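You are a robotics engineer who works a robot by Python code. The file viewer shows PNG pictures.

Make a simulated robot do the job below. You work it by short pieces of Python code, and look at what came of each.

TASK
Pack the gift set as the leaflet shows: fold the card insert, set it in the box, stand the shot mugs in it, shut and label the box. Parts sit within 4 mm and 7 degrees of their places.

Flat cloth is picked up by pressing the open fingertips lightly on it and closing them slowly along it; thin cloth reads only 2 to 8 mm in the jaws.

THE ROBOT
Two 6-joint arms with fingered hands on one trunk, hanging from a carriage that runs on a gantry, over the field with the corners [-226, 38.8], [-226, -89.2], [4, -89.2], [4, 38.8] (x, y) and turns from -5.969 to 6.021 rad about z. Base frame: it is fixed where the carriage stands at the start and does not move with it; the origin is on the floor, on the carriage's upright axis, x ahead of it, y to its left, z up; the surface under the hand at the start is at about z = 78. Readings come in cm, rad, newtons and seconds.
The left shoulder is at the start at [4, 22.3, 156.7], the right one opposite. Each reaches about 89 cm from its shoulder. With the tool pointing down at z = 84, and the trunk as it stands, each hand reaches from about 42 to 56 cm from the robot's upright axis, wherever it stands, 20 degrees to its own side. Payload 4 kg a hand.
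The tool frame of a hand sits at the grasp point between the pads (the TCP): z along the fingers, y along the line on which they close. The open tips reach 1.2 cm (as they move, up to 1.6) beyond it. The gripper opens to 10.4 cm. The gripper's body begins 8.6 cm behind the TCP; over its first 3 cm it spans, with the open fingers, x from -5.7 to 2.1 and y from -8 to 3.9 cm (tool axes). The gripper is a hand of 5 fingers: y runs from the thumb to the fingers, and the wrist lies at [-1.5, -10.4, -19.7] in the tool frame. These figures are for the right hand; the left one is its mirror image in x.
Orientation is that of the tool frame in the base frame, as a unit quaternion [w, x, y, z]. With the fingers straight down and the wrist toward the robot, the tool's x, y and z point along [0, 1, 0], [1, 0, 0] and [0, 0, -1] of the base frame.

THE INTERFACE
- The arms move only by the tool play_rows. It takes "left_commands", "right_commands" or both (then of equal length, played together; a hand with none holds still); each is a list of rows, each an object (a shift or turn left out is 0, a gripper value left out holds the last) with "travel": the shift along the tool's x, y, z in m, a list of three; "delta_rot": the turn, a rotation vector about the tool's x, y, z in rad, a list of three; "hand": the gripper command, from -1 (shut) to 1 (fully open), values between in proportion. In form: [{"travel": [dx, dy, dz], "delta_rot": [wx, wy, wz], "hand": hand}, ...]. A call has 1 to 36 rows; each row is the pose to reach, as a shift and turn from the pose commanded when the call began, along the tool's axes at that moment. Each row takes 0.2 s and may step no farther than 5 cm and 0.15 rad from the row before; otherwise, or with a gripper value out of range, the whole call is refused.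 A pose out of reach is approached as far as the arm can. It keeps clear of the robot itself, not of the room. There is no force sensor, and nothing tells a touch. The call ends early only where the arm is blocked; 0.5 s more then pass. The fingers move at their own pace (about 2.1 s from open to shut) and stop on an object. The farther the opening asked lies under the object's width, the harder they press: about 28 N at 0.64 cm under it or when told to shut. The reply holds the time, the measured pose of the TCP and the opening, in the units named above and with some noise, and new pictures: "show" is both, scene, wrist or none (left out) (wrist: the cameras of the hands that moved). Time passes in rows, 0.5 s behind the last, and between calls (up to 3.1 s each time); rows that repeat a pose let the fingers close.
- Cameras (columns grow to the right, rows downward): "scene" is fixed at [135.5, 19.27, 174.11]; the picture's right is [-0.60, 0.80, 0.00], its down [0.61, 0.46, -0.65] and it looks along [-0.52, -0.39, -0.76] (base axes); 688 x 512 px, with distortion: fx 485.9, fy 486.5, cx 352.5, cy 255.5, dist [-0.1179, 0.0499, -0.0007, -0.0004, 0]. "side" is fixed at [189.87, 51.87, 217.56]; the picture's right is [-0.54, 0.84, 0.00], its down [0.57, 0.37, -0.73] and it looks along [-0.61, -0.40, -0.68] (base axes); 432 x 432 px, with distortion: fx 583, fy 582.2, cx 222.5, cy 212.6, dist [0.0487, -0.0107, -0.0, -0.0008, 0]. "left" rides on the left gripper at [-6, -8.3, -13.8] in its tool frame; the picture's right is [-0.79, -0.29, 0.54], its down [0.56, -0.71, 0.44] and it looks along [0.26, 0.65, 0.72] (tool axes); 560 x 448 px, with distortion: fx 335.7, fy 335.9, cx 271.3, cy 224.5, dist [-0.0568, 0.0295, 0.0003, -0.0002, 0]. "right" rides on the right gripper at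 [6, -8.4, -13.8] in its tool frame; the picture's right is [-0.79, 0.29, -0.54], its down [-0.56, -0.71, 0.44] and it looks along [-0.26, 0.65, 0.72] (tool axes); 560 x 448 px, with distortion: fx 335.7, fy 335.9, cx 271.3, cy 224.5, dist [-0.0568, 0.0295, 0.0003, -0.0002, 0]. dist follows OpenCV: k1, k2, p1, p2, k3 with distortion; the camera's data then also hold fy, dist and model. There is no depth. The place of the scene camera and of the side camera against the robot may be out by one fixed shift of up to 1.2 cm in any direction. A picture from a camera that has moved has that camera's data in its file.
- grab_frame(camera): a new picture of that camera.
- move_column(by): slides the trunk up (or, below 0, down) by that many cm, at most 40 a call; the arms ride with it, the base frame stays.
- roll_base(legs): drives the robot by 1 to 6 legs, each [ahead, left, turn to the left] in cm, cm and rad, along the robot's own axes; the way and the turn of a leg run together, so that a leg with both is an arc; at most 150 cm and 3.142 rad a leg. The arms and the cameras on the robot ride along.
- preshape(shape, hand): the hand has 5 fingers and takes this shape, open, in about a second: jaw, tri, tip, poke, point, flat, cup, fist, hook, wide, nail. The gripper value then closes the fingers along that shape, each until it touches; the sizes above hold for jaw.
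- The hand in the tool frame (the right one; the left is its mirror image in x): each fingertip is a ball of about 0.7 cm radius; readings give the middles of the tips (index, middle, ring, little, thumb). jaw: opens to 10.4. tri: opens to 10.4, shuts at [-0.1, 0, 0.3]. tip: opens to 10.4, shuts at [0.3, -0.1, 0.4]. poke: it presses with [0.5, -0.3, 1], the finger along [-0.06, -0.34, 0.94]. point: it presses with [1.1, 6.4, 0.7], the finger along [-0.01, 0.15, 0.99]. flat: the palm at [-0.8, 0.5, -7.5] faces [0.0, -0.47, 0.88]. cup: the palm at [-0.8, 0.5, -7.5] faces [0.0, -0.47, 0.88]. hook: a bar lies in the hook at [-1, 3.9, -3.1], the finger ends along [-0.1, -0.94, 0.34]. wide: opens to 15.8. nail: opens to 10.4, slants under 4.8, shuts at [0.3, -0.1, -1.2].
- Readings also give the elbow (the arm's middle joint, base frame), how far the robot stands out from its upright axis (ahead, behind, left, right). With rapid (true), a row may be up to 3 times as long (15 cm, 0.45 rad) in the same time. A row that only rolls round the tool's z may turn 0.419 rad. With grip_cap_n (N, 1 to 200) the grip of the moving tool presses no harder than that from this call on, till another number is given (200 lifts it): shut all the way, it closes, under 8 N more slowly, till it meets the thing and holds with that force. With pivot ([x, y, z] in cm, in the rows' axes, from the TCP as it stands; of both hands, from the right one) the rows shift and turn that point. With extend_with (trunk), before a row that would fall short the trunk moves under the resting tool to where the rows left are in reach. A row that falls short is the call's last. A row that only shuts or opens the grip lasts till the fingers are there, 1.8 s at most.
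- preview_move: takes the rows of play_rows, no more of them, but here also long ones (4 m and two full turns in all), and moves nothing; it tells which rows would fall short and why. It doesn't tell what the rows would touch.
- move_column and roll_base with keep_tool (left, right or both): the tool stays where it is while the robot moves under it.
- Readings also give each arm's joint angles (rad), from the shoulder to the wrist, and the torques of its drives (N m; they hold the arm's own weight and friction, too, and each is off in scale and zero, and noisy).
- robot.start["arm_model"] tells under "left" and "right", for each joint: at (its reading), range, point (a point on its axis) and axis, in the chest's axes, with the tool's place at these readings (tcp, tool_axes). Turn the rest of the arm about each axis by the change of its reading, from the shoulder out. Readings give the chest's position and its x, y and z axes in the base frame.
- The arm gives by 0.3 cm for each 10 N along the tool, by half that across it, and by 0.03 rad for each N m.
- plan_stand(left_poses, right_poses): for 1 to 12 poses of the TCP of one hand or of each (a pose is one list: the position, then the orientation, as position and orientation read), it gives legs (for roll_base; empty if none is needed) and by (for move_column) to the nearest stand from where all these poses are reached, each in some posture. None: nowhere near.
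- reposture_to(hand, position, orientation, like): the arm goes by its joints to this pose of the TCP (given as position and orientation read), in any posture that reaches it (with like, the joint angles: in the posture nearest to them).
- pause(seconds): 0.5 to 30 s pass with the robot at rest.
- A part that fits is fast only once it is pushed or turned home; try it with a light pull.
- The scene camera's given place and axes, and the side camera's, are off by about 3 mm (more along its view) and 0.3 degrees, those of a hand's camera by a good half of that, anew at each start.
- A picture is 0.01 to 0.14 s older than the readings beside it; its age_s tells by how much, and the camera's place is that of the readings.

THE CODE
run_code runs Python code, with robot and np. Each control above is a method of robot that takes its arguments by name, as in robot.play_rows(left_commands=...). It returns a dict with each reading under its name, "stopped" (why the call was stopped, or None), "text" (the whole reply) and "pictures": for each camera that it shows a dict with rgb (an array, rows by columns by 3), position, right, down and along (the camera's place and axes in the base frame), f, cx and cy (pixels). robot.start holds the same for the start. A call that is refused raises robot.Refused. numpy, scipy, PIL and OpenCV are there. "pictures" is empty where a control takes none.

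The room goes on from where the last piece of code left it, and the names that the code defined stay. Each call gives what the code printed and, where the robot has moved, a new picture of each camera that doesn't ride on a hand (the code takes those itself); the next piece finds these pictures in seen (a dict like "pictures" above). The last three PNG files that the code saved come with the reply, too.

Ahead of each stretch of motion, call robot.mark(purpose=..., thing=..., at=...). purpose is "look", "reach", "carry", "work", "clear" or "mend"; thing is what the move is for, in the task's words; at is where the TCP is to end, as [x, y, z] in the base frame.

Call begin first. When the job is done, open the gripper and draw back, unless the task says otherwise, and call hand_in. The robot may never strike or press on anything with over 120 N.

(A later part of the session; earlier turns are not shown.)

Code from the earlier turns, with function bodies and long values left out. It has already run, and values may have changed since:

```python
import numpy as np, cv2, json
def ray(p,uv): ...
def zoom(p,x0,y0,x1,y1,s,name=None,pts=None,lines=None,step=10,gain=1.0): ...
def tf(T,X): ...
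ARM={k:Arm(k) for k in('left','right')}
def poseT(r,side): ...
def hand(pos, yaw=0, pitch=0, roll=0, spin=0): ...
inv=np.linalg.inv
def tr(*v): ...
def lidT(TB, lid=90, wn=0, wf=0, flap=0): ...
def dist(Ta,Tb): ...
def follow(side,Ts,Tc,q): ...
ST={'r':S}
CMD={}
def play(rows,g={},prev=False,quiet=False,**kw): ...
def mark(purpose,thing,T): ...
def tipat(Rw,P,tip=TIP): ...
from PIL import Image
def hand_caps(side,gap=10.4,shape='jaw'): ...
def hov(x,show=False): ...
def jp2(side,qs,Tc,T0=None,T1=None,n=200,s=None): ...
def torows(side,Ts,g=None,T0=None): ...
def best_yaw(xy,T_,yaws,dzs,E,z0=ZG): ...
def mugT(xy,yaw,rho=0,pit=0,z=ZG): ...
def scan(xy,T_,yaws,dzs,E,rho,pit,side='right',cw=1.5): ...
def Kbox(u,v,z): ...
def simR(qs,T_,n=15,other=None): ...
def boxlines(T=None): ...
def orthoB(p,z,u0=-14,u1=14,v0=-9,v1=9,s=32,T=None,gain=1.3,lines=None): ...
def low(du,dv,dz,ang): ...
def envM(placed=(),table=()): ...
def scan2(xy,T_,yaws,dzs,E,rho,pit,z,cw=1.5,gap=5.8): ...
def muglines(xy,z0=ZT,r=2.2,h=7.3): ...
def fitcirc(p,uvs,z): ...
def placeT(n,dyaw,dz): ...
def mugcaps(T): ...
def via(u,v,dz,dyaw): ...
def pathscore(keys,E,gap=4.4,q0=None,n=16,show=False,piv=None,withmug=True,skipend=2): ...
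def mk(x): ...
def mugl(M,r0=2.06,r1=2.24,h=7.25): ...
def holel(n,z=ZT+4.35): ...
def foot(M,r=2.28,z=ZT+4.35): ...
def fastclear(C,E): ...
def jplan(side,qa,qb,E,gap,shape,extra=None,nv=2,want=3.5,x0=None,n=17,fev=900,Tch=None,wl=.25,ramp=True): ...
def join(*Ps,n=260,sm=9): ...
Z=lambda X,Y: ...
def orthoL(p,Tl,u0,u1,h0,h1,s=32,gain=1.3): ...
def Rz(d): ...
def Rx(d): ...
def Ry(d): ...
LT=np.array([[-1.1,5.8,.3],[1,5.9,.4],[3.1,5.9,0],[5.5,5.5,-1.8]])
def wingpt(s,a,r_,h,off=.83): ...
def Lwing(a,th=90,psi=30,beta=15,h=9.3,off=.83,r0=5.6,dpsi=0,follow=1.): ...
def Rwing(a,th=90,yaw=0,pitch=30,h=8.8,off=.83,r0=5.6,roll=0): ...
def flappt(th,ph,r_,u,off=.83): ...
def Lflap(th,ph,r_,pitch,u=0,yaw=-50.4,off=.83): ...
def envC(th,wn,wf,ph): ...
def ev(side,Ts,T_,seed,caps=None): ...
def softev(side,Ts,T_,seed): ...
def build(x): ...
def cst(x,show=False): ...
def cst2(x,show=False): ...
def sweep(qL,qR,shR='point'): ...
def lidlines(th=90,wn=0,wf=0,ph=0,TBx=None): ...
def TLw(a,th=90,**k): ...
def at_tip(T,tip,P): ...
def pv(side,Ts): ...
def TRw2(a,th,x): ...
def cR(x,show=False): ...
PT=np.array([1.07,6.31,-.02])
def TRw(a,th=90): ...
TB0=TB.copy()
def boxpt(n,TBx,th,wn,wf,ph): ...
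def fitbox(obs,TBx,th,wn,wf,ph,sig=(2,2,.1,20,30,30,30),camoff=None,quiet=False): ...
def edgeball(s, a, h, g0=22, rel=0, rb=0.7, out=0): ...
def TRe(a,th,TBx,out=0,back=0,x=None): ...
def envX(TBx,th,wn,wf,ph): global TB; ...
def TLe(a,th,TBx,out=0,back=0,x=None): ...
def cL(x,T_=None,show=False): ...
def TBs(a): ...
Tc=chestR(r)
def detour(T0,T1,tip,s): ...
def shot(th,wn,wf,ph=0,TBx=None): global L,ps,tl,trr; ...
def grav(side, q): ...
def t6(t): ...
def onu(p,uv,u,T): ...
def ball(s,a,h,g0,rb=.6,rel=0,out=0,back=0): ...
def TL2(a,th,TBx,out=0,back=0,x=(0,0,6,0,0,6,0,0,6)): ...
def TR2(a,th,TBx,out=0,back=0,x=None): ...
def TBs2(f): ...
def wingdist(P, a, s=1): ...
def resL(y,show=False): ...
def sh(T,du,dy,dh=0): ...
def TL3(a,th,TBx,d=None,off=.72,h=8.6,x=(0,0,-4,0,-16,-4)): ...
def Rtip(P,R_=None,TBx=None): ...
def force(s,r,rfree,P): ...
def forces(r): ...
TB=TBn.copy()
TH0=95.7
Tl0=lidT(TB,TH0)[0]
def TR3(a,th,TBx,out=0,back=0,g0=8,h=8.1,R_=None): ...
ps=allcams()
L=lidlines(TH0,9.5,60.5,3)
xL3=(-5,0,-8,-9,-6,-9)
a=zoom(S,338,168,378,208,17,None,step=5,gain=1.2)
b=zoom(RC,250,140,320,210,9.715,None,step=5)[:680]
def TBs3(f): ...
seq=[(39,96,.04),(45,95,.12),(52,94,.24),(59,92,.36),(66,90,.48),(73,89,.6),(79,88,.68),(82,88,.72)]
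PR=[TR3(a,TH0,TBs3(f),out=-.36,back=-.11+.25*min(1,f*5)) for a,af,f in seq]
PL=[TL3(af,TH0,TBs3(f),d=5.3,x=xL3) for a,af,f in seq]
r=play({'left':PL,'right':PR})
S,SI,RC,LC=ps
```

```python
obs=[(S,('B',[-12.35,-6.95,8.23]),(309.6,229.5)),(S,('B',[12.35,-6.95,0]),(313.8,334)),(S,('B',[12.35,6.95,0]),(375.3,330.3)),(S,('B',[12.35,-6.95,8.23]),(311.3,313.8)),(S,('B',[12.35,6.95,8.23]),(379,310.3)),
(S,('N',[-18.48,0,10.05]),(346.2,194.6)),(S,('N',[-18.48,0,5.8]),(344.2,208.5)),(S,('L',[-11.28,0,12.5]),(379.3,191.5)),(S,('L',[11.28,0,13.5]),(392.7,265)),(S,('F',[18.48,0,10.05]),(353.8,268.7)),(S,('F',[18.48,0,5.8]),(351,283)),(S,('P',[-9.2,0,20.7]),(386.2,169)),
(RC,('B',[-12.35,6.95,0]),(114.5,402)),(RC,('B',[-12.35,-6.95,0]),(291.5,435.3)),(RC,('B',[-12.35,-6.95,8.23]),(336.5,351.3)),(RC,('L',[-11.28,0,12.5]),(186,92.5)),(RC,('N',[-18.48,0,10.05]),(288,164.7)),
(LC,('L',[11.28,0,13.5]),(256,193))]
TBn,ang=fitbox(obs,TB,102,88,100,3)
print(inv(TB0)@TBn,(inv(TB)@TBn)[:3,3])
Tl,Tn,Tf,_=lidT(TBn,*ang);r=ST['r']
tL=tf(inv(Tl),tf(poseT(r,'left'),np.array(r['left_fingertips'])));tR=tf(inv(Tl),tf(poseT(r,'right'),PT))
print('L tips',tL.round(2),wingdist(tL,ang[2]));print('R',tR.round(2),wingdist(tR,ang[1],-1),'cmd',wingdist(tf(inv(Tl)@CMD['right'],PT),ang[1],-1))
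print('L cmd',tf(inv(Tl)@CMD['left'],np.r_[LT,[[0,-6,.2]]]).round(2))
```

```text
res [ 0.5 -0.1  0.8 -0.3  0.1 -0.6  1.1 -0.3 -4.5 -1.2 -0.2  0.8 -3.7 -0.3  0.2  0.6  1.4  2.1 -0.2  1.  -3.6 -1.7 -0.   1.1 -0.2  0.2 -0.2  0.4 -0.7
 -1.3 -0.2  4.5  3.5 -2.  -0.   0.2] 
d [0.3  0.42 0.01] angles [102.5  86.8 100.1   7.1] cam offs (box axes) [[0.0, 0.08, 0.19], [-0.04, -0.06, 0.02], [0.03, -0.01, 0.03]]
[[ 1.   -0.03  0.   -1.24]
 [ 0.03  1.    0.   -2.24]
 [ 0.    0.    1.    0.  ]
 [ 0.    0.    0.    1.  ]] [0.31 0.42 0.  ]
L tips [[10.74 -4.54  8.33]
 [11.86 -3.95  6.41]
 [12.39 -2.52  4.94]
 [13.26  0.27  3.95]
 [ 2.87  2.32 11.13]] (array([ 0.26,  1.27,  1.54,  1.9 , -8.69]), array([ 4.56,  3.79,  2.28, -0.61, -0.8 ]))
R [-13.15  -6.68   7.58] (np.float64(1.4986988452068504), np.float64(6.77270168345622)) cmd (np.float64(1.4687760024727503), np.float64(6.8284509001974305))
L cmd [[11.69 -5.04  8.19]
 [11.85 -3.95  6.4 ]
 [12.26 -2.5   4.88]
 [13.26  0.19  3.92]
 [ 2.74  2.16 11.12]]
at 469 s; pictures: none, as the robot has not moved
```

```python
TB=TBn.copy();TH0=102.5;Tl0=lidT(TB,TH0)[0];Rl=Tl0[:3,:3]
HL0=inv(Tl0)@CMD['left'];PI0=tf(HL0,LT[0]);RRw=CMD['right'][:3,:3].copy()
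def TL4(th,TBx,yaw=0,pitch=0,roll=0,dP=(0,0,0)):
    R_=(Rx(pitch)@Rz(-yaw)@Ry(roll))[:3,:3]@HL0[:3,:3];return lidT(TBx,th)[0]@tipat(R_,PI0+np.array(dP),LT[0])
def TR4(a,th,TBx,d=6.8,h=7.6,R_=None): return tipat(RRw if R_ is None else R_,tf(lidT(TBx,th)[0],wingpt(-1,a,d,h,.72)[0]),PT)
print(wingdist(tf(inv(Tl0)@CMD['right'],PT),81,-1))
qL=np.array(r['left_joint angles'])[[0,1,3,4,5,6]];qR=np.array(r['right_joint angles'])[[0,1,3,4,5,6]]
ql=qL;qr=qR
for th,yw,pt,ro in[(102.5,0,0,0),(98,-8,2,-3),(85,-9,0,-3),(70,-10,-2,-3),(58,-11,-4,-3),(50,-12,-7,-3),(45,-13,-9,-3)]:
    A_=TL4(th,TB,yw,pt,ro);B_=TR4(97,th,TB,6.3);ql,e=ARM['left'].ik(inv(Tc)@A_,ql);qr,e2=ARM['right'].ik(inv(Tc)@B_,qr);H=inv(lidT(TB,th)[0])@A_;do,dw=wingdist(tf(H,LT),95)
    print(th,ql.round(2),round(e,2),'thumb',tf(H,[0,-6,.2]).round(2),'o',do.round(2),'w',dw.round(1),'z',(tf(inv(TB)@A_,LT)[:,2]-8.23).round(1),'|',qr.round(2),round(e2,2),round(tf(inv(TB)@B_,PT)[2]-8.23,1))
FK_=[(58,5,7.2),(55,30,7.2),(50,60,7.2),(45,80,6.5),(38,95,5),(28,107,4.6),(18,103,3)]
def bestR(P,Tcx,yaws=(20,30,40,50,60),pts=(30,42,55,70),ros=(-10,5,20)):
    out=[]
    for yw in yaws:
        for pt in pts:
            for ro in ros:
                B_=tipat(hand([0,0,0],yaw=yw,pitch=pt,roll=ro)[:3,:3],P,PT);q,e=ARM['right'].ik(inv(Tcx)@B_,qR)
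                if e<.05:out.append((round(min(ARM['right'].margin(q),(q[1]+.2)*3,q[2]*.6),2),yw,pt,ro))
    return sorted(out)[::-1]
for th,ph,rr in FK_:
    P,_=flappt(th,ph,rr,-8,.72);o=bestR(P,Tc);print(th,ph,tf(inv(TB),P).round(1),len(o),o[:5])
```

```text
(np.float64(0.76737714581425), np.float64(6.947781065595282))
102.5 [ 0.65  0.26  1.38  0.87 -1.03  0.9 ] 0.0 thumb [ 2.74  2.15 11.12] o [0.84 0.91 1.19 1.96] w [ 5.   3.9  2.4 -0.4] z [9.1 7.1 5.3 3.8] | [ 0.63 -0.16  1.32  1.02 -1.16 -0.81] 0.0 8.8
98 [ 0.66  0.15  1.42  0.52 -1.1   1.1 ] 0.0 thumb [ 1.69  0.73 10.85] o [0.84 0.85 0.99 1.41] w [ 5.   3.8  2.2 -0.7] z [8.8 7.  5.3 4.1] | [ 0.65 -0.15  1.28  1.04 -1.15 -0.83] 0.0 8.4
85 [ 0.81  0.08  1.24  0.35 -1.24  1.11] 0.02 thumb [ 1.58  0.64 10.65] o [0.84 0.83 0.95 1.32] w [ 5.   3.9  2.3 -0.5] z [7.8 6.1 4.7 4.1] | [ 0.7  -0.12  1.15  1.1  -1.11 -0.91] 0.0 7.1
70 [ 1.02  0.01  0.9   0.17 -1.3   1.12] 0.0 thumb [ 1.49  0.55 10.45] o [0.84 0.82 0.92 1.24] w [ 5.   3.9  2.5 -0.4] z [6.  4.7 3.7 3.7] | [ 0.77 -0.09  0.98  1.18 -1.08 -1.02] 0.0 5.0
58 [ 1.31 -0.03  0.31  0.06 -1.15  1.13] 0.0 thumb [ 1.39  0.45 10.27] o [0.84 0.8  0.88 1.16] w [ 5.   4.   2.6 -0.2] z [4.3 3.3 2.7 3.2] | [ 0.82 -0.07  0.83  1.25 -1.05 -1.13] 0.0 3.1
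50 [ 1.15 -0.05  0.63 -0.02 -1.38  1.18] 1.92 thumb [ 1.3   0.37 10.  ] o [0.84 0.79 0.85 1.08] w [5.  4.1 2.8 0. ] z [3.1 2.2 1.8 2.6] | [ 0.87 -0.06  0.7   1.31 -1.03 -1.22] 0.0 1.8
45 [ 1.15 -0.07  0.63 -0.06 -1.4   1.2 ] 2.99 thumb [1.21 0.25 9.84] o [0.84 0.78 0.81 1.  ] w [5.  4.2 2.9 0.2] z [2.3 1.5 1.2 2.1] | [ 0.9  -0.06  0.61  1.35 -1.02 -1.29] 0.0 0.9
58 5 [-8.  -4.  25.9] 35 [(np.float64(0.32), 40, 55, -10), (np.float64(0.32), 30, 70, -10), (np.float64(0.31), 40, 70, 20), (np.float64(0.31), 40, 55, 5), (np.float64(0.3), 40, 55, 20)]
55 30 [-8.  -7.1 23. ] 24 [(np.float64(0.31), 40, 42, -10), (np.float64(0.31), 30, 70, 20), (np.float64(0.31), 20, 70, -10), (np.float64(0.3), 30, 55, -10), (np.float64(0.27), 30, 55, 5)]
50 60 [-8.  -9.  18.1] 13 [(np.float64(0.3), 30, 42, 5), (np.float64(0.24), 30, 42, -10), (np.float64(0.21), 20, 55, -10), (np.float64(0.19), 30, 30, 5), (np.float64(0.19), 20, 55, 5)]
45 80 [-8.  -8.4 14.7] 12 [(np.float64(0.26), 30, 42, -10), (np.float64(0.26), 20, 55, -10), (np.float64(0.25), 20, 55, 5), (np.float64(0.21), 20, 55, 20), (np.float64(0.2), 30, 30, 5)]
38 95 [-8.  -7.1 12.8] 13 [(np.float64(0.29), 30, 42, 5), (np.float64(0.24), 20, 55, -10), (np.float64(0.23), 20, 55, 5), (np.float64(0.22), 30, 42, -10), (np.float64(0.19), 20, 55, 20)]
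28 107 [-8.  -6.6 10.2] 12 [(np.float64(0.3), 20, 55, -10), (np.float64(0.27), 20, 55, 20), (np.float64(0.26), 20, 55, 5), (np.float64(0.25), 30, 42, -10), (np.float64(0.16), 30, 30, 5)]
18 103 [-8.  -6.9  9.5] 7 [(np.float64(0.14), 20, 42, 20), (np.float64(0.09), 20, 30, 20), (np.float64(0.07), 20, 42, 5), (np.float64(0.04), 30, 30, -10), (np.float64(-0.0), 20, 42, -10)]
at 469 s; pictures: none, as the robot has not moved
```

```python
def solve_yaw(pt,ro,ty=.78):
    from scipy.optimize import brentq
    return brentq(lambda y:tf(inv(Tl0)@TL4(TH0,TB,y,pt,ro),[0,-6,.2])[1]-ty,-35,10)
for th in(70,58):
  for pt in(0,-8,-16,-24):
    for ro in(-3,-9,-15):
        yw=solve_yaw(pt,ro);A_=TL4(th,TB,yw,pt,ro);ql,e=ARM['left'].ik(inv(Tc)@A_,[1.02,0.01,.9,.17,-1.3,1.12]);H=inv(lidT(TB,th)[0])@A_;do,dw=wingdist(tf(H,LT),95)
        print(th,round(yw,1),pt,ro,ql.round(2),round(e,2),'thumb',tf(H,[0,-6,.2]).round(1),'o',do.round(2),'z',(tf(inv(TB)@A_,LT)[:,2]-8.23).round(1))
```

```text
70 -8.2 0 -3 [ 1.07  0.02  0.83  0.19 -1.32  1.08] 0.0 thumb [ 1.7  0.8 10.6] o [0.84 0.85 0.99 1.4 ] z [6.  4.7 3.8 3.9]
70 -8.1 0 -9 [ 1.04 -0.    0.87  0.11 -1.3   1.03] 0.0 thumb [1.5 0.8 9.7] o [0.84 1.03 1.32 1.83] z [6.  4.8 3.9 4.2]
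70 -8.0 0 -15 [ 1.01 -0.03  0.9   0.04 -1.28  0.97] 0.0 thumb [1.4 0.8 8.7] o [0.84 1.21 1.65 2.23] z [6.  4.8 4.1 4.4]
70 -9.9 -8 -3 [ 0.93  0.03  1.02  0.24 -1.24  1.11] 0.0 thumb [1.5 0.8 9.9] o [0.84 0.84 0.95 1.3 ] z [6.  4.5 3.4 3.1]
70 -8.9 -8 -9 [ 0.92  0.01  1.04  0.18 -1.23  1.04] 0.01 thumb [1.4 0.8 8.9] o [0.84 1.04 1.32 1.8 ] z [6.  4.5 3.5 3.3]
70 -8.1 -8 -15 [ 0.9  -0.01  1.06  0.11 -1.2   0.97] 0.01 thumb [1.4 0.8 7.9] o [0.84 1.23 1.68 2.27] z [6.  4.6 3.6 3.5]
70 -10.9 -16 -3 [ 0.83  0.05  1.14  0.31 -1.13  1.12] 0.0 thumb [1.4 0.8 9.1] o [0.84 0.84 0.95 1.26] z [6.  4.3 2.9 2.2]
70 -9.1 -16 -9 [ 0.82  0.03  1.15  0.25 -1.11  1.04] 0.0 thumb [1.4 0.8 8.1] o [0.84 1.05 1.36 1.84] z [6.  4.3 3.  2.4]
70 -7.5 -16 -15 [ 0.81  0.02  1.16  0.2  -1.09  0.96] 0.0 thumb [1.4 0.8 7.1] o [0.84 1.26 1.75 2.39] z [6.  4.4 3.2 2.7]
70 -11.3 -24 -3 [ 0.75  0.06  1.21  0.39 -0.99  1.11] 0.0 thumb [1.4 0.8 8.3] o [0.84 0.86 0.98 1.29] z [6.  4.2 2.6 1.5]
70 -8.7 -24 -9 [ 0.74  0.06  1.21  0.36 -0.97  1.01] 0.0 thumb [1.4 0.8 7.2] o [0.84 1.09 1.43 1.95] z [6.  4.2 2.6 1.7]
70 -6.2 -24 -15 [ 0.73  0.05  1.21  0.33 -0.95  0.92] 0.0 thumb [1.6 0.8 6.2] o [0.84 1.31 1.86 2.58] z [6.  4.2 2.8 1.9]
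58 -8.2 0 -3 [ 1.36 -0.02  0.24  0.07 -1.21  1.09] 3.13 thumb [ 1.7  0.8 10.6] o [0.84 0.85 0.99 1.4 ] z [4.3 3.4 2.9 3.6]
58 -8.1 0 -9 [ 1.38 -0.04  0.18  0.   -1.15  1.04] 1.95 thumb [1.5 0.8 9.7] o [0.84 1.03 1.32 1.83] z [4.3 3.4 3.  3.9]
58 -8.0 0 -15 [ 1.35 -0.06  0.23 -0.07 -1.13  1.  ] 3.48 thumb [1.4 0.8 8.7] o [0.84 1.21 1.65 2.23] z [4.3 3.5 3.2 4.1]
58 -9.9 -8 -3 [ 1.18 -0.01  0.57  0.12 -1.22  1.11] 0.0 thumb [1.5 0.8 9.9] o [0.84 0.84 0.95 1.3 ] z [4.3 3.1 2.4 2.7]
58 -8.9 -8 -9 [ 1.15 -0.03  0.62  0.05 -1.22  1.04] 0.0 thumb [1.4 0.8 8.9] o [0.84 1.04 1.32 1.8 ] z [4.3 3.2 2.5 2.9]
58 -8.1 -8 -15 [ 1.11 -0.04  0.67 -0.01 -1.21  0.98] 0.01 thumb [1.4 0.8 7.9] o [0.84 1.23 1.68 2.27] z [4.3 3.2 2.6 3.2]
58 -10.9 -16 -3 [ 1.01  0.    0.85  0.17 -1.2   1.12] 0.0 thumb [1.4 0.8 9.1] o [0.84 0.84 0.95 1.26] z [4.3 2.9 1.9 1.8]
58 -9.1 -16 -9 [ 1.   -0.01  0.86  0.12 -1.19  1.04] 0.0 thumb [1.4 0.8 8.1] o [0.84 1.05 1.36 1.84] z [4.3 2.9 2.  2. ]
58 -7.5 -16 -15 [ 0.98 -0.02  0.88  0.08 -1.17  0.96] 0.0 thumb [1.4 0.8 7.1] o [0.84 1.26 1.75 2.39] z [4.3 3.  2.1 2.3]
58 -11.3 -24 -3 [ 0.89  0.02  1.    0.25 -1.11  1.12] 0.01 thumb [1.4 0.8 8.3] o [0.84 0.86 0.98 1.29] z [4.3 2.7 1.4 0.9]
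58 -8.7 -24 -9 [ 0.89  0.01  1.01  0.22 -1.1   1.02] 0.02 thumb [1.4 0.8 7.2] o [0.84 1.09 1.43 1.95] z [4.3 2.7 1.5 1.1]
58 -6.2 -24 -15 [ 0.88  0.01  1.01  0.19 -1.08  0.93] 0.0 thumb [1.6 0.8 6.2] o [0.84 1.31 1.86 2.58] z [4.3 2.8 1.7 1.4]
at 469 s; pictures: none, as the robot has not moved
```

```python
def Llow(th,TBx=None,f=1):
    pt=-11*np.clip((92-th)/34,0,1.3);ro=-4*f;yw=solve_yaw(pt,ro,.55)*f
    return TL4(th,TB if TBx is None else TBx,yw,pt,ro)
seq=[(84,101.5,.2,6.95),(89,100,.5,6.9),(93,97.5,.8,6.8),(96,94.5,1,6.7),(97,91,1,6.55),(97,87,1,6.4),(97,83,1,6.3),(97,80,1,6.25),(97,78.5,1,6.25)]
PL=[Llow(th,f=f) for a,th,f,d in seq];PR=[TR4(a,th,TB,d) for a,th,f,d in seq]
print(dist(CMD['left'],PL[0]),dist(CMD['right'],PR[0]),follow('right',PR,Tc,qR)[:,1].min())
mark('work','box lid',PL[-1])
r=play({'left':PL,'right':PR});forces(r);print(r['left_fingertips'])
shot(78.5,97,103,5)
zoom(ps[2],100,0,400,448,2.4,'c.png',step=20,gain=1.2,lines=L)
```

```text
(np.float64(0.3479040598404353), 0.04043446987876428) (np.float64(0.46162895271272736), 0.0) -0.13242579742833294
t 471.6 stopped None base [3.5, -11.78, -0.369] chest [3.62, -12.08, 119.89]
left [83.03, -18.53, 94.71] [0.258, 0.468, 0.765, -0.359] gap 10.03 q [ 0.84  0.05  1.19  0.27 -1.23  1.12]
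right [68.52, -36.63, 88.13] [0.065, 0.448, 0.812, 0.369] gap 9.61 q [ 0.72 -0.1   1.1   1.14 -1.09 -0.95]
left meas-cmd [-0.11  0.24  0.12] [-0.01 -0.38  0.03]
right meas-cmd [-0.13  0.03 -0.07] [ 0.31 -0.41 -0.12]
left dt [-0.16 -2.87 -1.04  0.61 -0.34 -0.04] F on thing (box axes) [-2.1 -1.8 -1.6]
right dt [-0.48 -0.94 -0.13 -0.05  0.21 -0.06] F on thing (box axes) [ 2.9 -0.8 -0.9]
[[-1.04, 5.01, 0.5], [0.97, 5.87, 0.44]] [1.08, 6.19, -0.04] []
[[-1.04, 5.01, 0.5], [0.97, 5.87, 0.44], [3.03, 5.95, -0.06], [5.5, 5.4, -1.82], [-0.11, -5.92, 0.1]]
tips in lid [10.98 -4.55  8.33] [-11.46  -6.18   7.48]
at 472 s; pictures: scene, side, a.png, b.png, c.png
```

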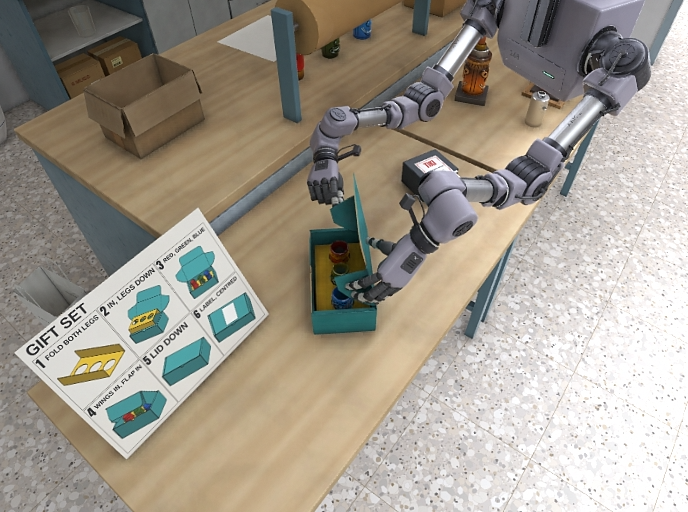

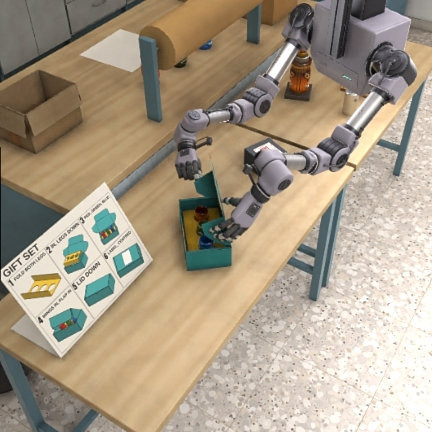

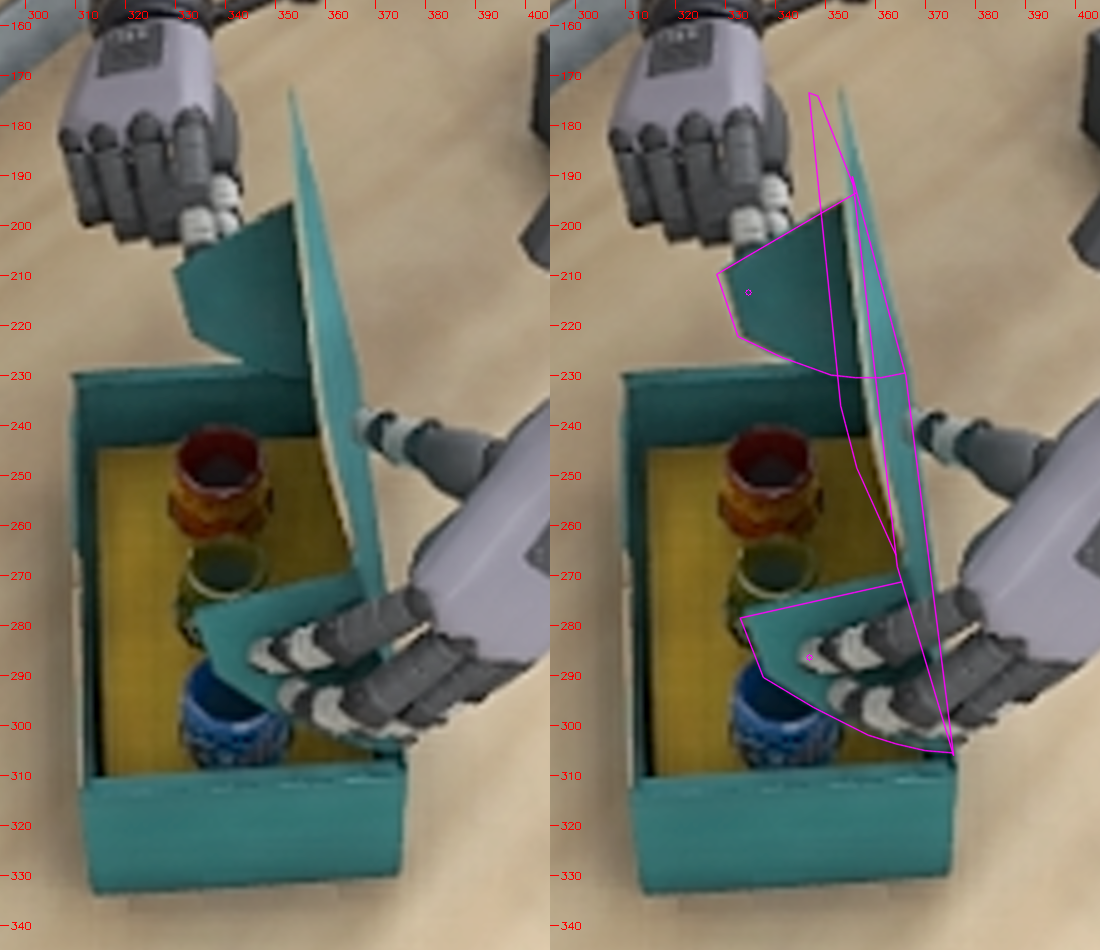

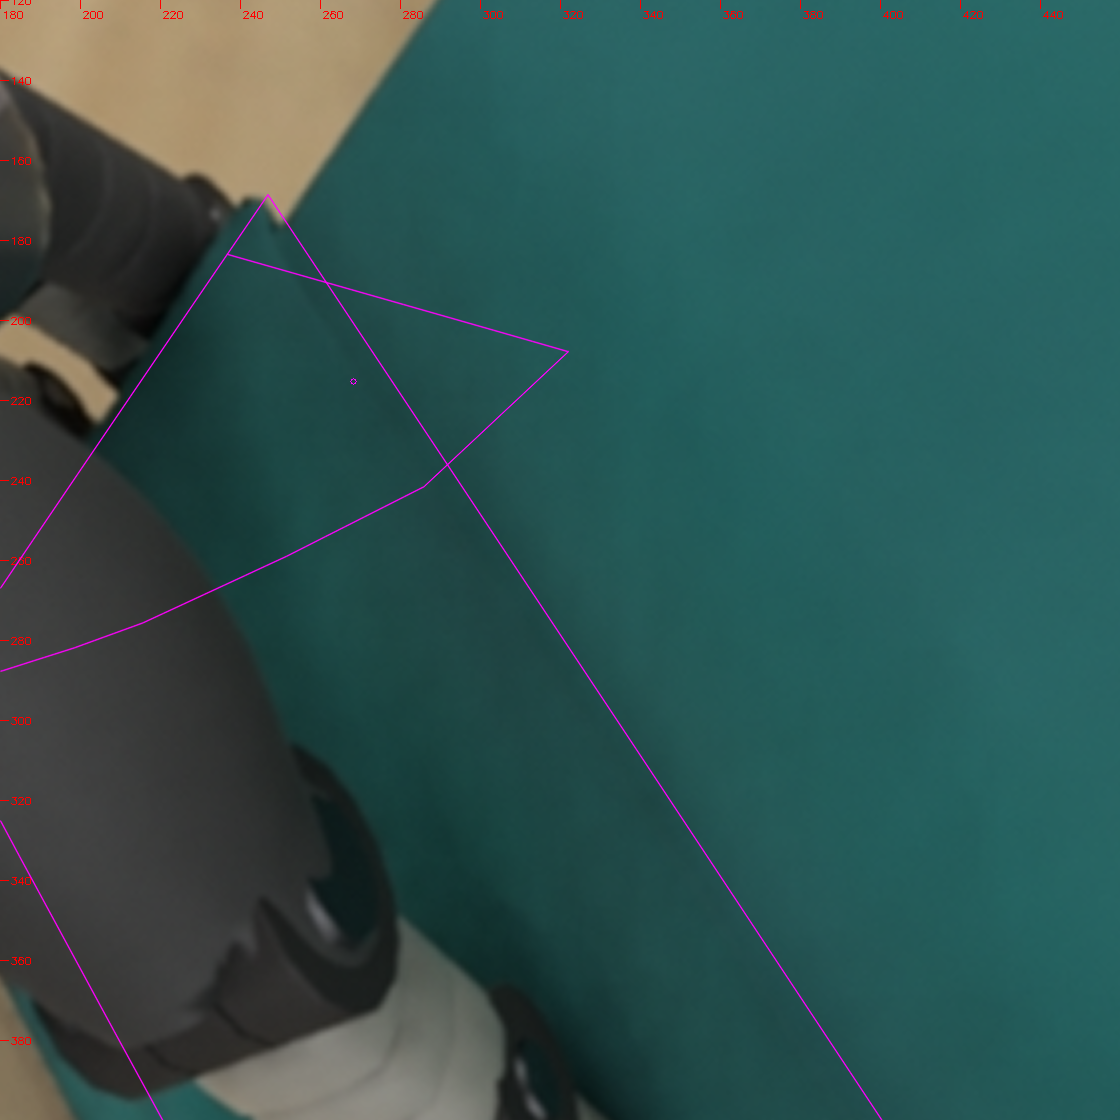

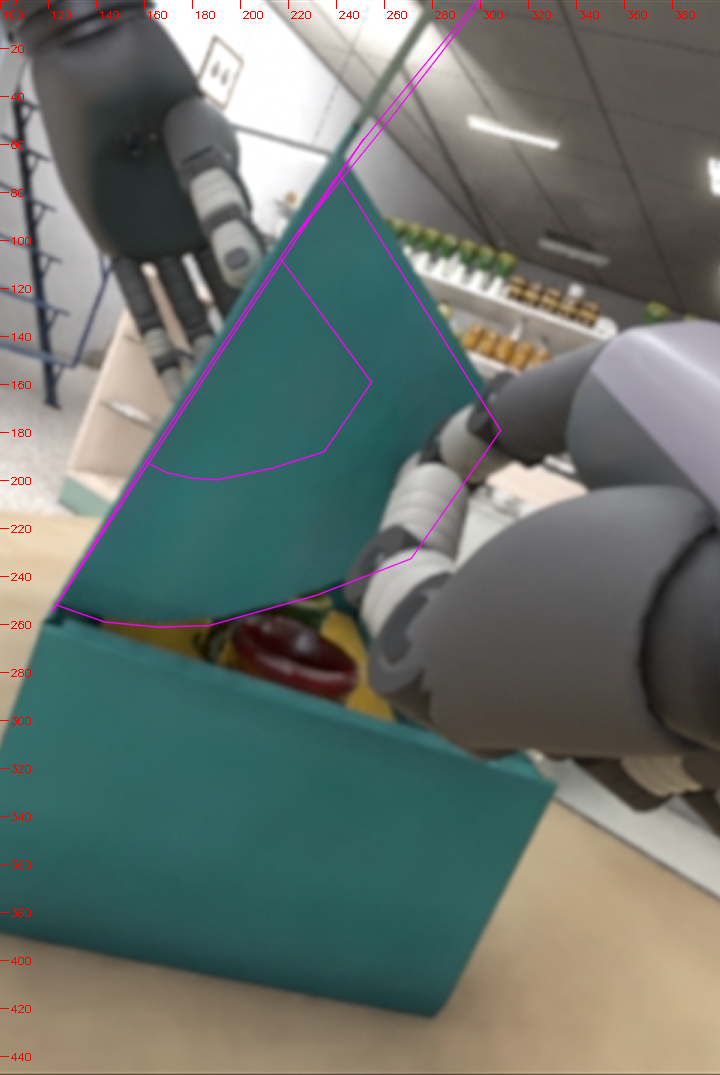

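```python
ths=[76.5,73,69.5,66,62.5,59.5,57.5,56.5]
PL=[Llow(th) for th in ths];PR=[TR4(97,th,TB,6.2) for th in ths]
print(follow('left',PL,Tc,np.array(r['left_joint angles'])[[0,1,3,4,5,6]])[-1])
mark('work','box lid',PL[-1])
r=play({'left':PL,'right':PR});forces(r);print(r['left_fingertips'])
shot(58,97,103,0)
zoom(ps[2],60,0,400,448,2.4,'c.png',step=20,gain=1.2,lines=L)
```

```text
[ 1.11 -0.02  0.67  0.09 -1.22  1.13]
t 473.7 stopped None base [3.5, -11.78, -0.369] chest [3.61, -12.08, 119.89]
left [84.8, -20.64, 92.23] [0.147, 0.453, 0.819, -0.319] gap 9.45 q [ 1.1  -0.02  0.69  0.09 -1.23  1.13]
right [69.7, -37.8, 84.89] [0.064, 0.448, 0.812, 0.368] gap 9.61 q [ 0.81 -0.07  0.84  1.26 -1.04 -1.14]
left meas-cmd [-0.04  0.16 -0.09] [-0.13 -0.12 -0.22]
right meas-cmd [-0.08  0.15 -0.01] [ 0.27 -0.27 -0.08]
left dt [-0.66 -1.6  -1.12  0.55 -0.04 -0.12] F on thing (box axes) [-1.1 -2.3 -2.1]
right dt [ 0.44 -1.23  0.74 -0.15  0.26  0.06] F on thing (box axes) [ 2.3 -1.1 -0.6]
[[-1.12, 5.12, 0.34], [0.97, 5.87, 0.44]] [1.1, 6.26, -0.01] []
[[-1.12, 5.12, 0.34], [0.97, 5.87, 0.44], [3.03, 5.95, -0.06], [5.5, 5.4, -1.82], [-0.1, -5.97, 0.11]]
tips in lid [11.13 -4.95  8.05] [-11.25  -6.28   7.32]
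at 474 s; pictures: scene, side, a.png, b.png, c.png
```

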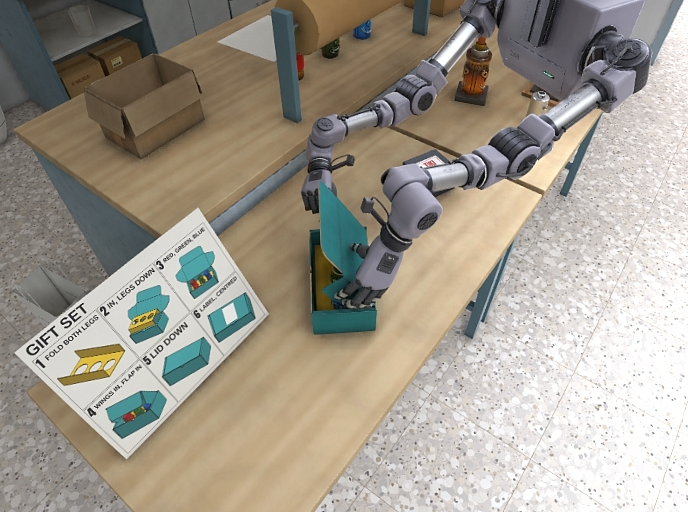

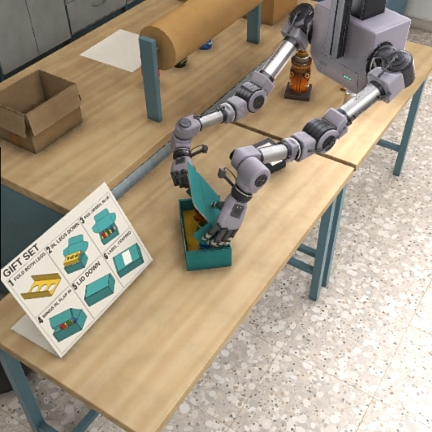

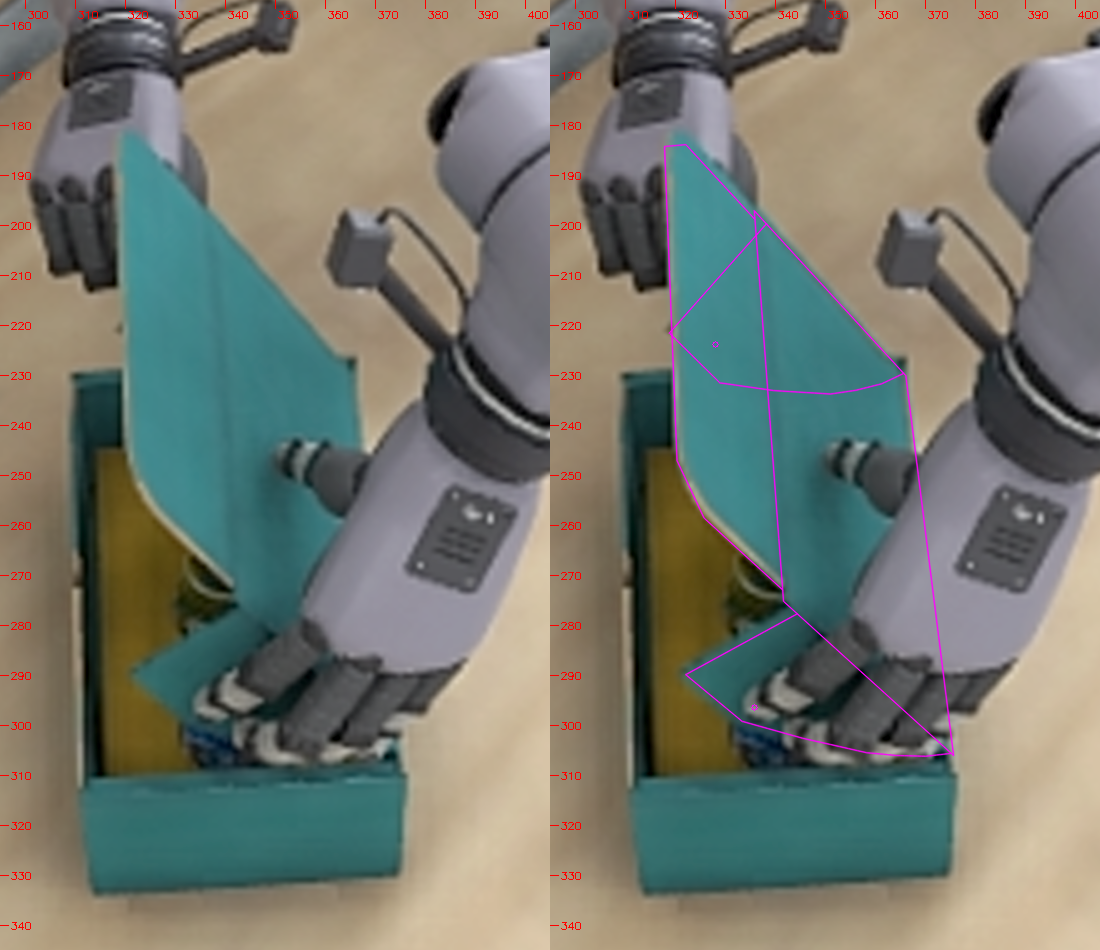

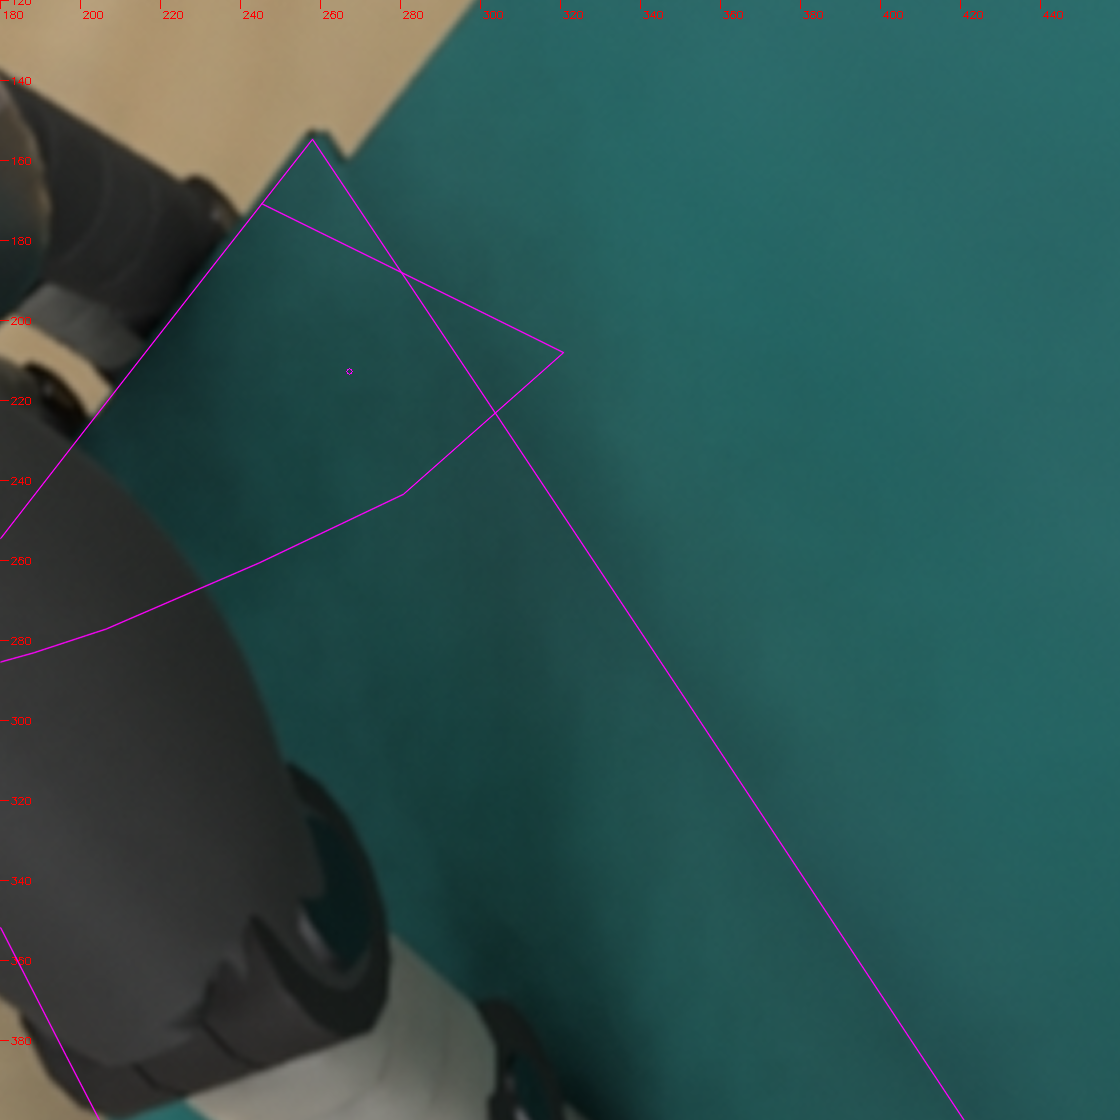

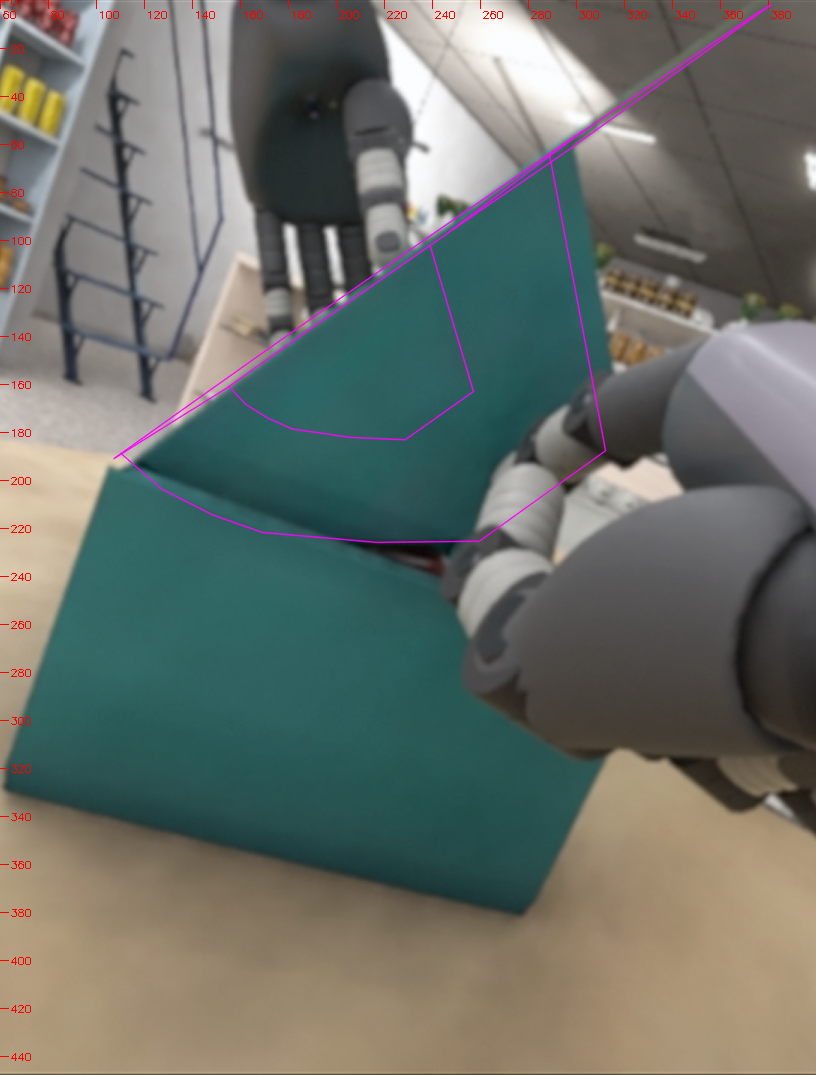

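```python
S,SI,RC,LC=ps
zoom(S,300,170,385,345,6.5,'a.png',step=5,gain=1.2)
zoom(RC,240,0,440,120,6,'b.png',step=10,gain=1.1)
```

```text
at 474 s; pictures: a.png, b.png
```

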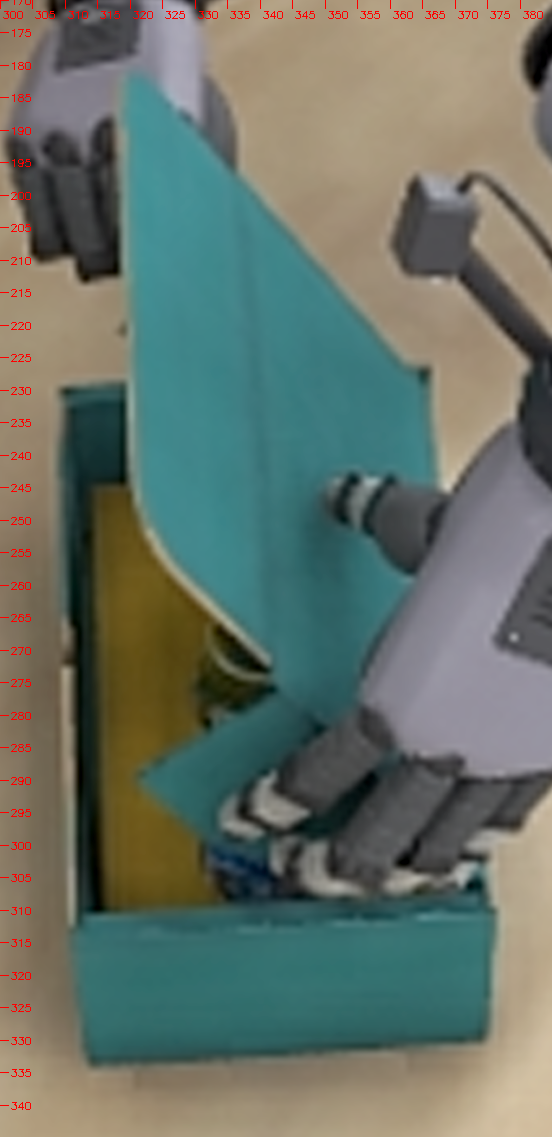

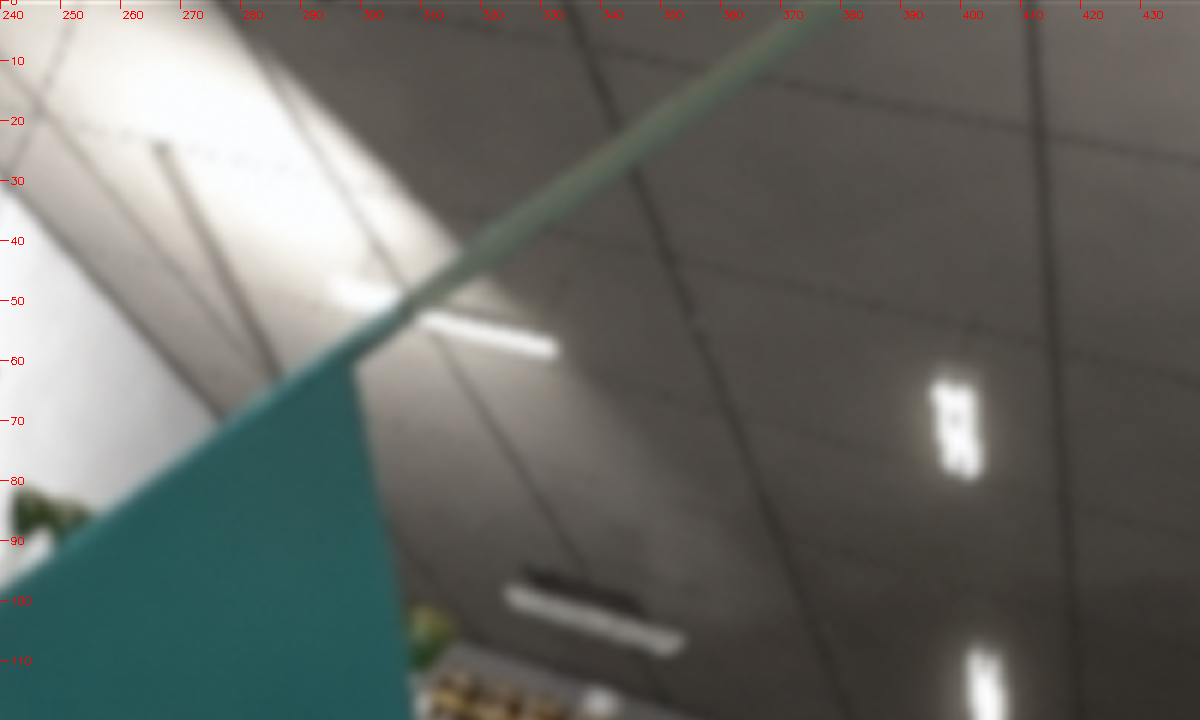

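```python
obs=[(S,('B',[-12.35,-6.95,8.23]),(309.2,229.6)),(S,('B',[12.35,-6.95,0]),(313.4,333.8)),(S,('B',[12.35,6.95,0]),(375,330)),(S,('B',[12.35,-6.95,8.23]),(311,313.6)),(S,('B',[-12.35,6.95,8.23]),(366.3,226.3)),
(S,('L',[10.7,0,13.5]),(341.8,273.3)),(S,('F',[18.48,0,10.05]),(321,289.7)),
(RC,('B',[-12.35,6.95,0]),(61,328.5)),(RC,('B',[-12.35,-6.95,0]),(278,381)),(RC,('B',[-12.35,6.95,8.23]),(105.5,194.5)),(RC,('L',[-11.28,0,12.5]),(298,59.5))]
TBn,ang=fitbox(obs,TB,59,95,100,0);print(inv(TB0)@TBn)
Tp=lidT(TBn,ang[0],0,0,0)[3]
def onplane(p,uv,T):
    o=tf(inv(T),np.array(p['position']));d=T[:3,:3].T@ray(p,uv);return o+d*(-o[1]/d[1])
for uv in[(318.6,186),(318.9,200),(319.7,225),(320.7,245),(322,251),(325.5,256.5),(333,264),(341.5,273),(320,180.8),(323,182.5),(328,188),(336,196.7)]:print(uv,onplane(S,uv,Tp).round(2))
for uv in[(320,44.5),(345,25),(370,5)]:print(onu(RC,uv,-10.7,Tp).round(2))
```

```text
res [ 0.1  0.1  0.3  0.  -0.9 -0.   0.2  0.1 -1.6  0.6 -0.6 -2.3  1.4  0.1 -0.8 -0.1  0.3  0.3  1.  -0.5 -2.3  0.7] 
d [-0.2  -0.19 -0.  ] angles [ 58.5  95.  101.6   0. ] cam offs (box axes) [[0.07, 0.11, -0.0], [-0.07, -0.11, 0.2]]
[[ 1.   -0.03  0.   -1.44]
 [ 0.03  1.    0.   -2.43]
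 [ 0.    0.    1.    0.  ]
 [ 0.    0.    0.    1.  ]]
(318.6, 186) [-8.45  0.   20.34]
(318.9, 200) [-3.97  0.   20.44]
(319.7, 225) [ 3.32  0.   20.52]
(320.7, 245) [ 8.58  0.   20.45]
(322, 251) [ 9.84  0.   20.09]
(325.5, 256.5) [10.42  0.   18.93]
(333, 264) [10.55  0.   16.33]
(341.5, 273) [10.84  0.   13.29]
(320, 180.8) [-10.76   0.    19.69]
(323, 182.5) [-11.33   0.    18.48]
(328, 188) [-11.35   0.    16.49]
(336, 196.7) [-11.41   0.    13.19]
[-10.7   -0.05  14.74]
[-10.7    0.05  16.65]
[-10.7    0.17  18.59]
at 474 s; pictures: none, as the robot has not moved
```

```python
TB=TBn.copy()
def flapball(th,ph,u=-7.3,gw=67,rb=.6,lead=0,TBx=None):
    # ball centre (box axes); gw: world angle of the centre seen from the edge, from -v (forward) upward
    X=TB if TBx is None else TBx
    fd=np.radians(th-ph);f=np.array([0,-np.cos(fd),np.sin(fd)]);o=np.array([0,np.sin(fd),np.cos(fd)])
    c=np.array([u,6.9-13.5*np.cos(np.radians(th)),8.27+13.5*np.sin(np.radians(th))]);g=gw-(th-ph)
    P=c+7.2*f+.1*o+rb*(np.cos(np.radians(g))*f+np.sin(np.radians(g))*o) if g<=90 else c+(7.2-rb*np.radians(g-90))*f+(.1+rb)*o
    e=c+7.2*f-np.array([u,6.9,8.27]);return P-lead*e/np.linalg.norm(e)
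def flapface(th,ph,rr,u,off=.72):
    fd=np.radians(th-ph);f=np.array([0,-np.cos(fd),np.sin(fd)]);o=np.array([0,np.sin(fd),np.cos(fd)])
    return np.array([u,6.9-13.5*np.cos(np.radians(th)),8.27+13.5*np.sin(np.radians(th))])+rr*f+off*o
KP=[flapball(60,-2),flapball(57,30),flapball(52,60),flapball(47,80),flapface(42,92,5.6,-7.8),flapface(34,103,4.9,-8.3),flapface(28,108,4.6,-8.5),flapface(22,106,3.8,-8.5)]
print(np.round(KP,1))
qR=np.array(r['right_joint angles'])[[0,1,3,4,5,6]];qL=np.array(r['left_joint angles'])[[0,1,3,4,5,6]]
out=[]
for yw in(20,25,30,35,40):
    for pt in(35,42,50,58):
        for ro in(-20,-10,0,13):
            R_=hand([0,0,0],yaw=yw,pitch=pt,roll=ro)[:3,:3];q=qR;ms=[]
            for P in KP:
                q,e=ARM['right'].ik(inv(Tc)@tipat(R_,tf(TB,P),PT),q);ms.append(round(min(ARM['right'].margin(q),(q[1]+.2)*3,q[2]*.6) if e<.05 else -e,2))
            out.append((min(ms),yw,pt,ro,[float(m) for m in ms],(TB[:3,:3].T@R_@(np.array([1.8,3.06,-2.69])-PT)).round(1).tolist()))
for o in sorted(out)[::-1][:12]:print(o)
```

```text
[[-7.3 -3.4 26.9]
 [-7.3 -7.1 23.5]
 [-7.3 -8.8 18.6]
 [-7.3 -8.6 14.9]
 [-7.8 -7.3 13.5]
 [-8.3 -6.7 11.5]
 [-8.5 -6.5 10.2]
 [-8.5 -6.7  9.6]]
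(np.float64(-0.13), 30, 42, -10, [-0.13, 0.08, 0.22, 0.27, 0.23, 0.25, 0.27, 0.29], [-4.0, 1.5, -0.3])
(np.float64(-0.14), 30, 35, 0, [-0.14, 0.06, 0.18, 0.22, 0.18, 0.19, 0.21, 0.23], [-4.0, 1.5, 0.3])
(np.float64(-0.16), 35, 35, -20, [-0.16, 0.04, 0.16, 0.2, 0.16, 0.17, 0.19, 0.21], [-4.1, 1.2, 0.1])
(np.float64(-0.17), 25, 50, -10, [-0.17, 0.07, 0.22, 0.3, 0.26, 0.29, 0.31, 0.24], [-3.8, 1.7, -0.9])
(np.float64(-0.17), 25, 42, 13, [-0.17, 0.05, 0.18, 0.23, 0.2, 0.22, 0.24, 0.27], [-3.8, 1.9, -0.0])
(np.float64(-0.18), 30, 42, -20, [-0.18, 0.04, 0.17, 0.22, 0.18, 0.2, 0.22, 0.25], [-4.0, 1.4, -0.4])
(np.float64(-0.18), 25, 35, 13, [-0.18, 0.03, 0.15, 0.18, 0.15, 0.16, 0.18, 0.2], [-3.9, 1.8, 0.5])
(np.float64(-0.19), 25, 50, -20, [-0.19, 0.05, 0.21, 0.28, 0.24, 0.27, 0.3, 0.31], [-3.9, 1.6, -1.0])
(np.float64(-0.22), 30, 35, -10, [-0.22, -0.01, 0.11, 0.14, 0.1, 0.12, 0.13, 0.15], [-4.0, 1.6, 0.2])
(np.float64(-0.24), 25, 42, 0, [-0.24, -0.01, 0.13, 0.17, 0.14, 0.16, 0.18, 0.2], [-3.8, 1.9, -0.2])
(np.float64(-0.29), 25, 42, -10, [-0.29, -0.06, 0.08, 0.13, 0.09, 0.12, 0.13, 0.16], [-3.8, 1.8, -0.3])
(np.float64(-0.29), 25, 35, 0, [-0.29, -0.07, 0.05, 0.08, 0.05, 0.07, 0.08, 0.1], [-3.8, 1.9, 0.3])
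at 474 s; pictures: none, as the robot has not moved
```

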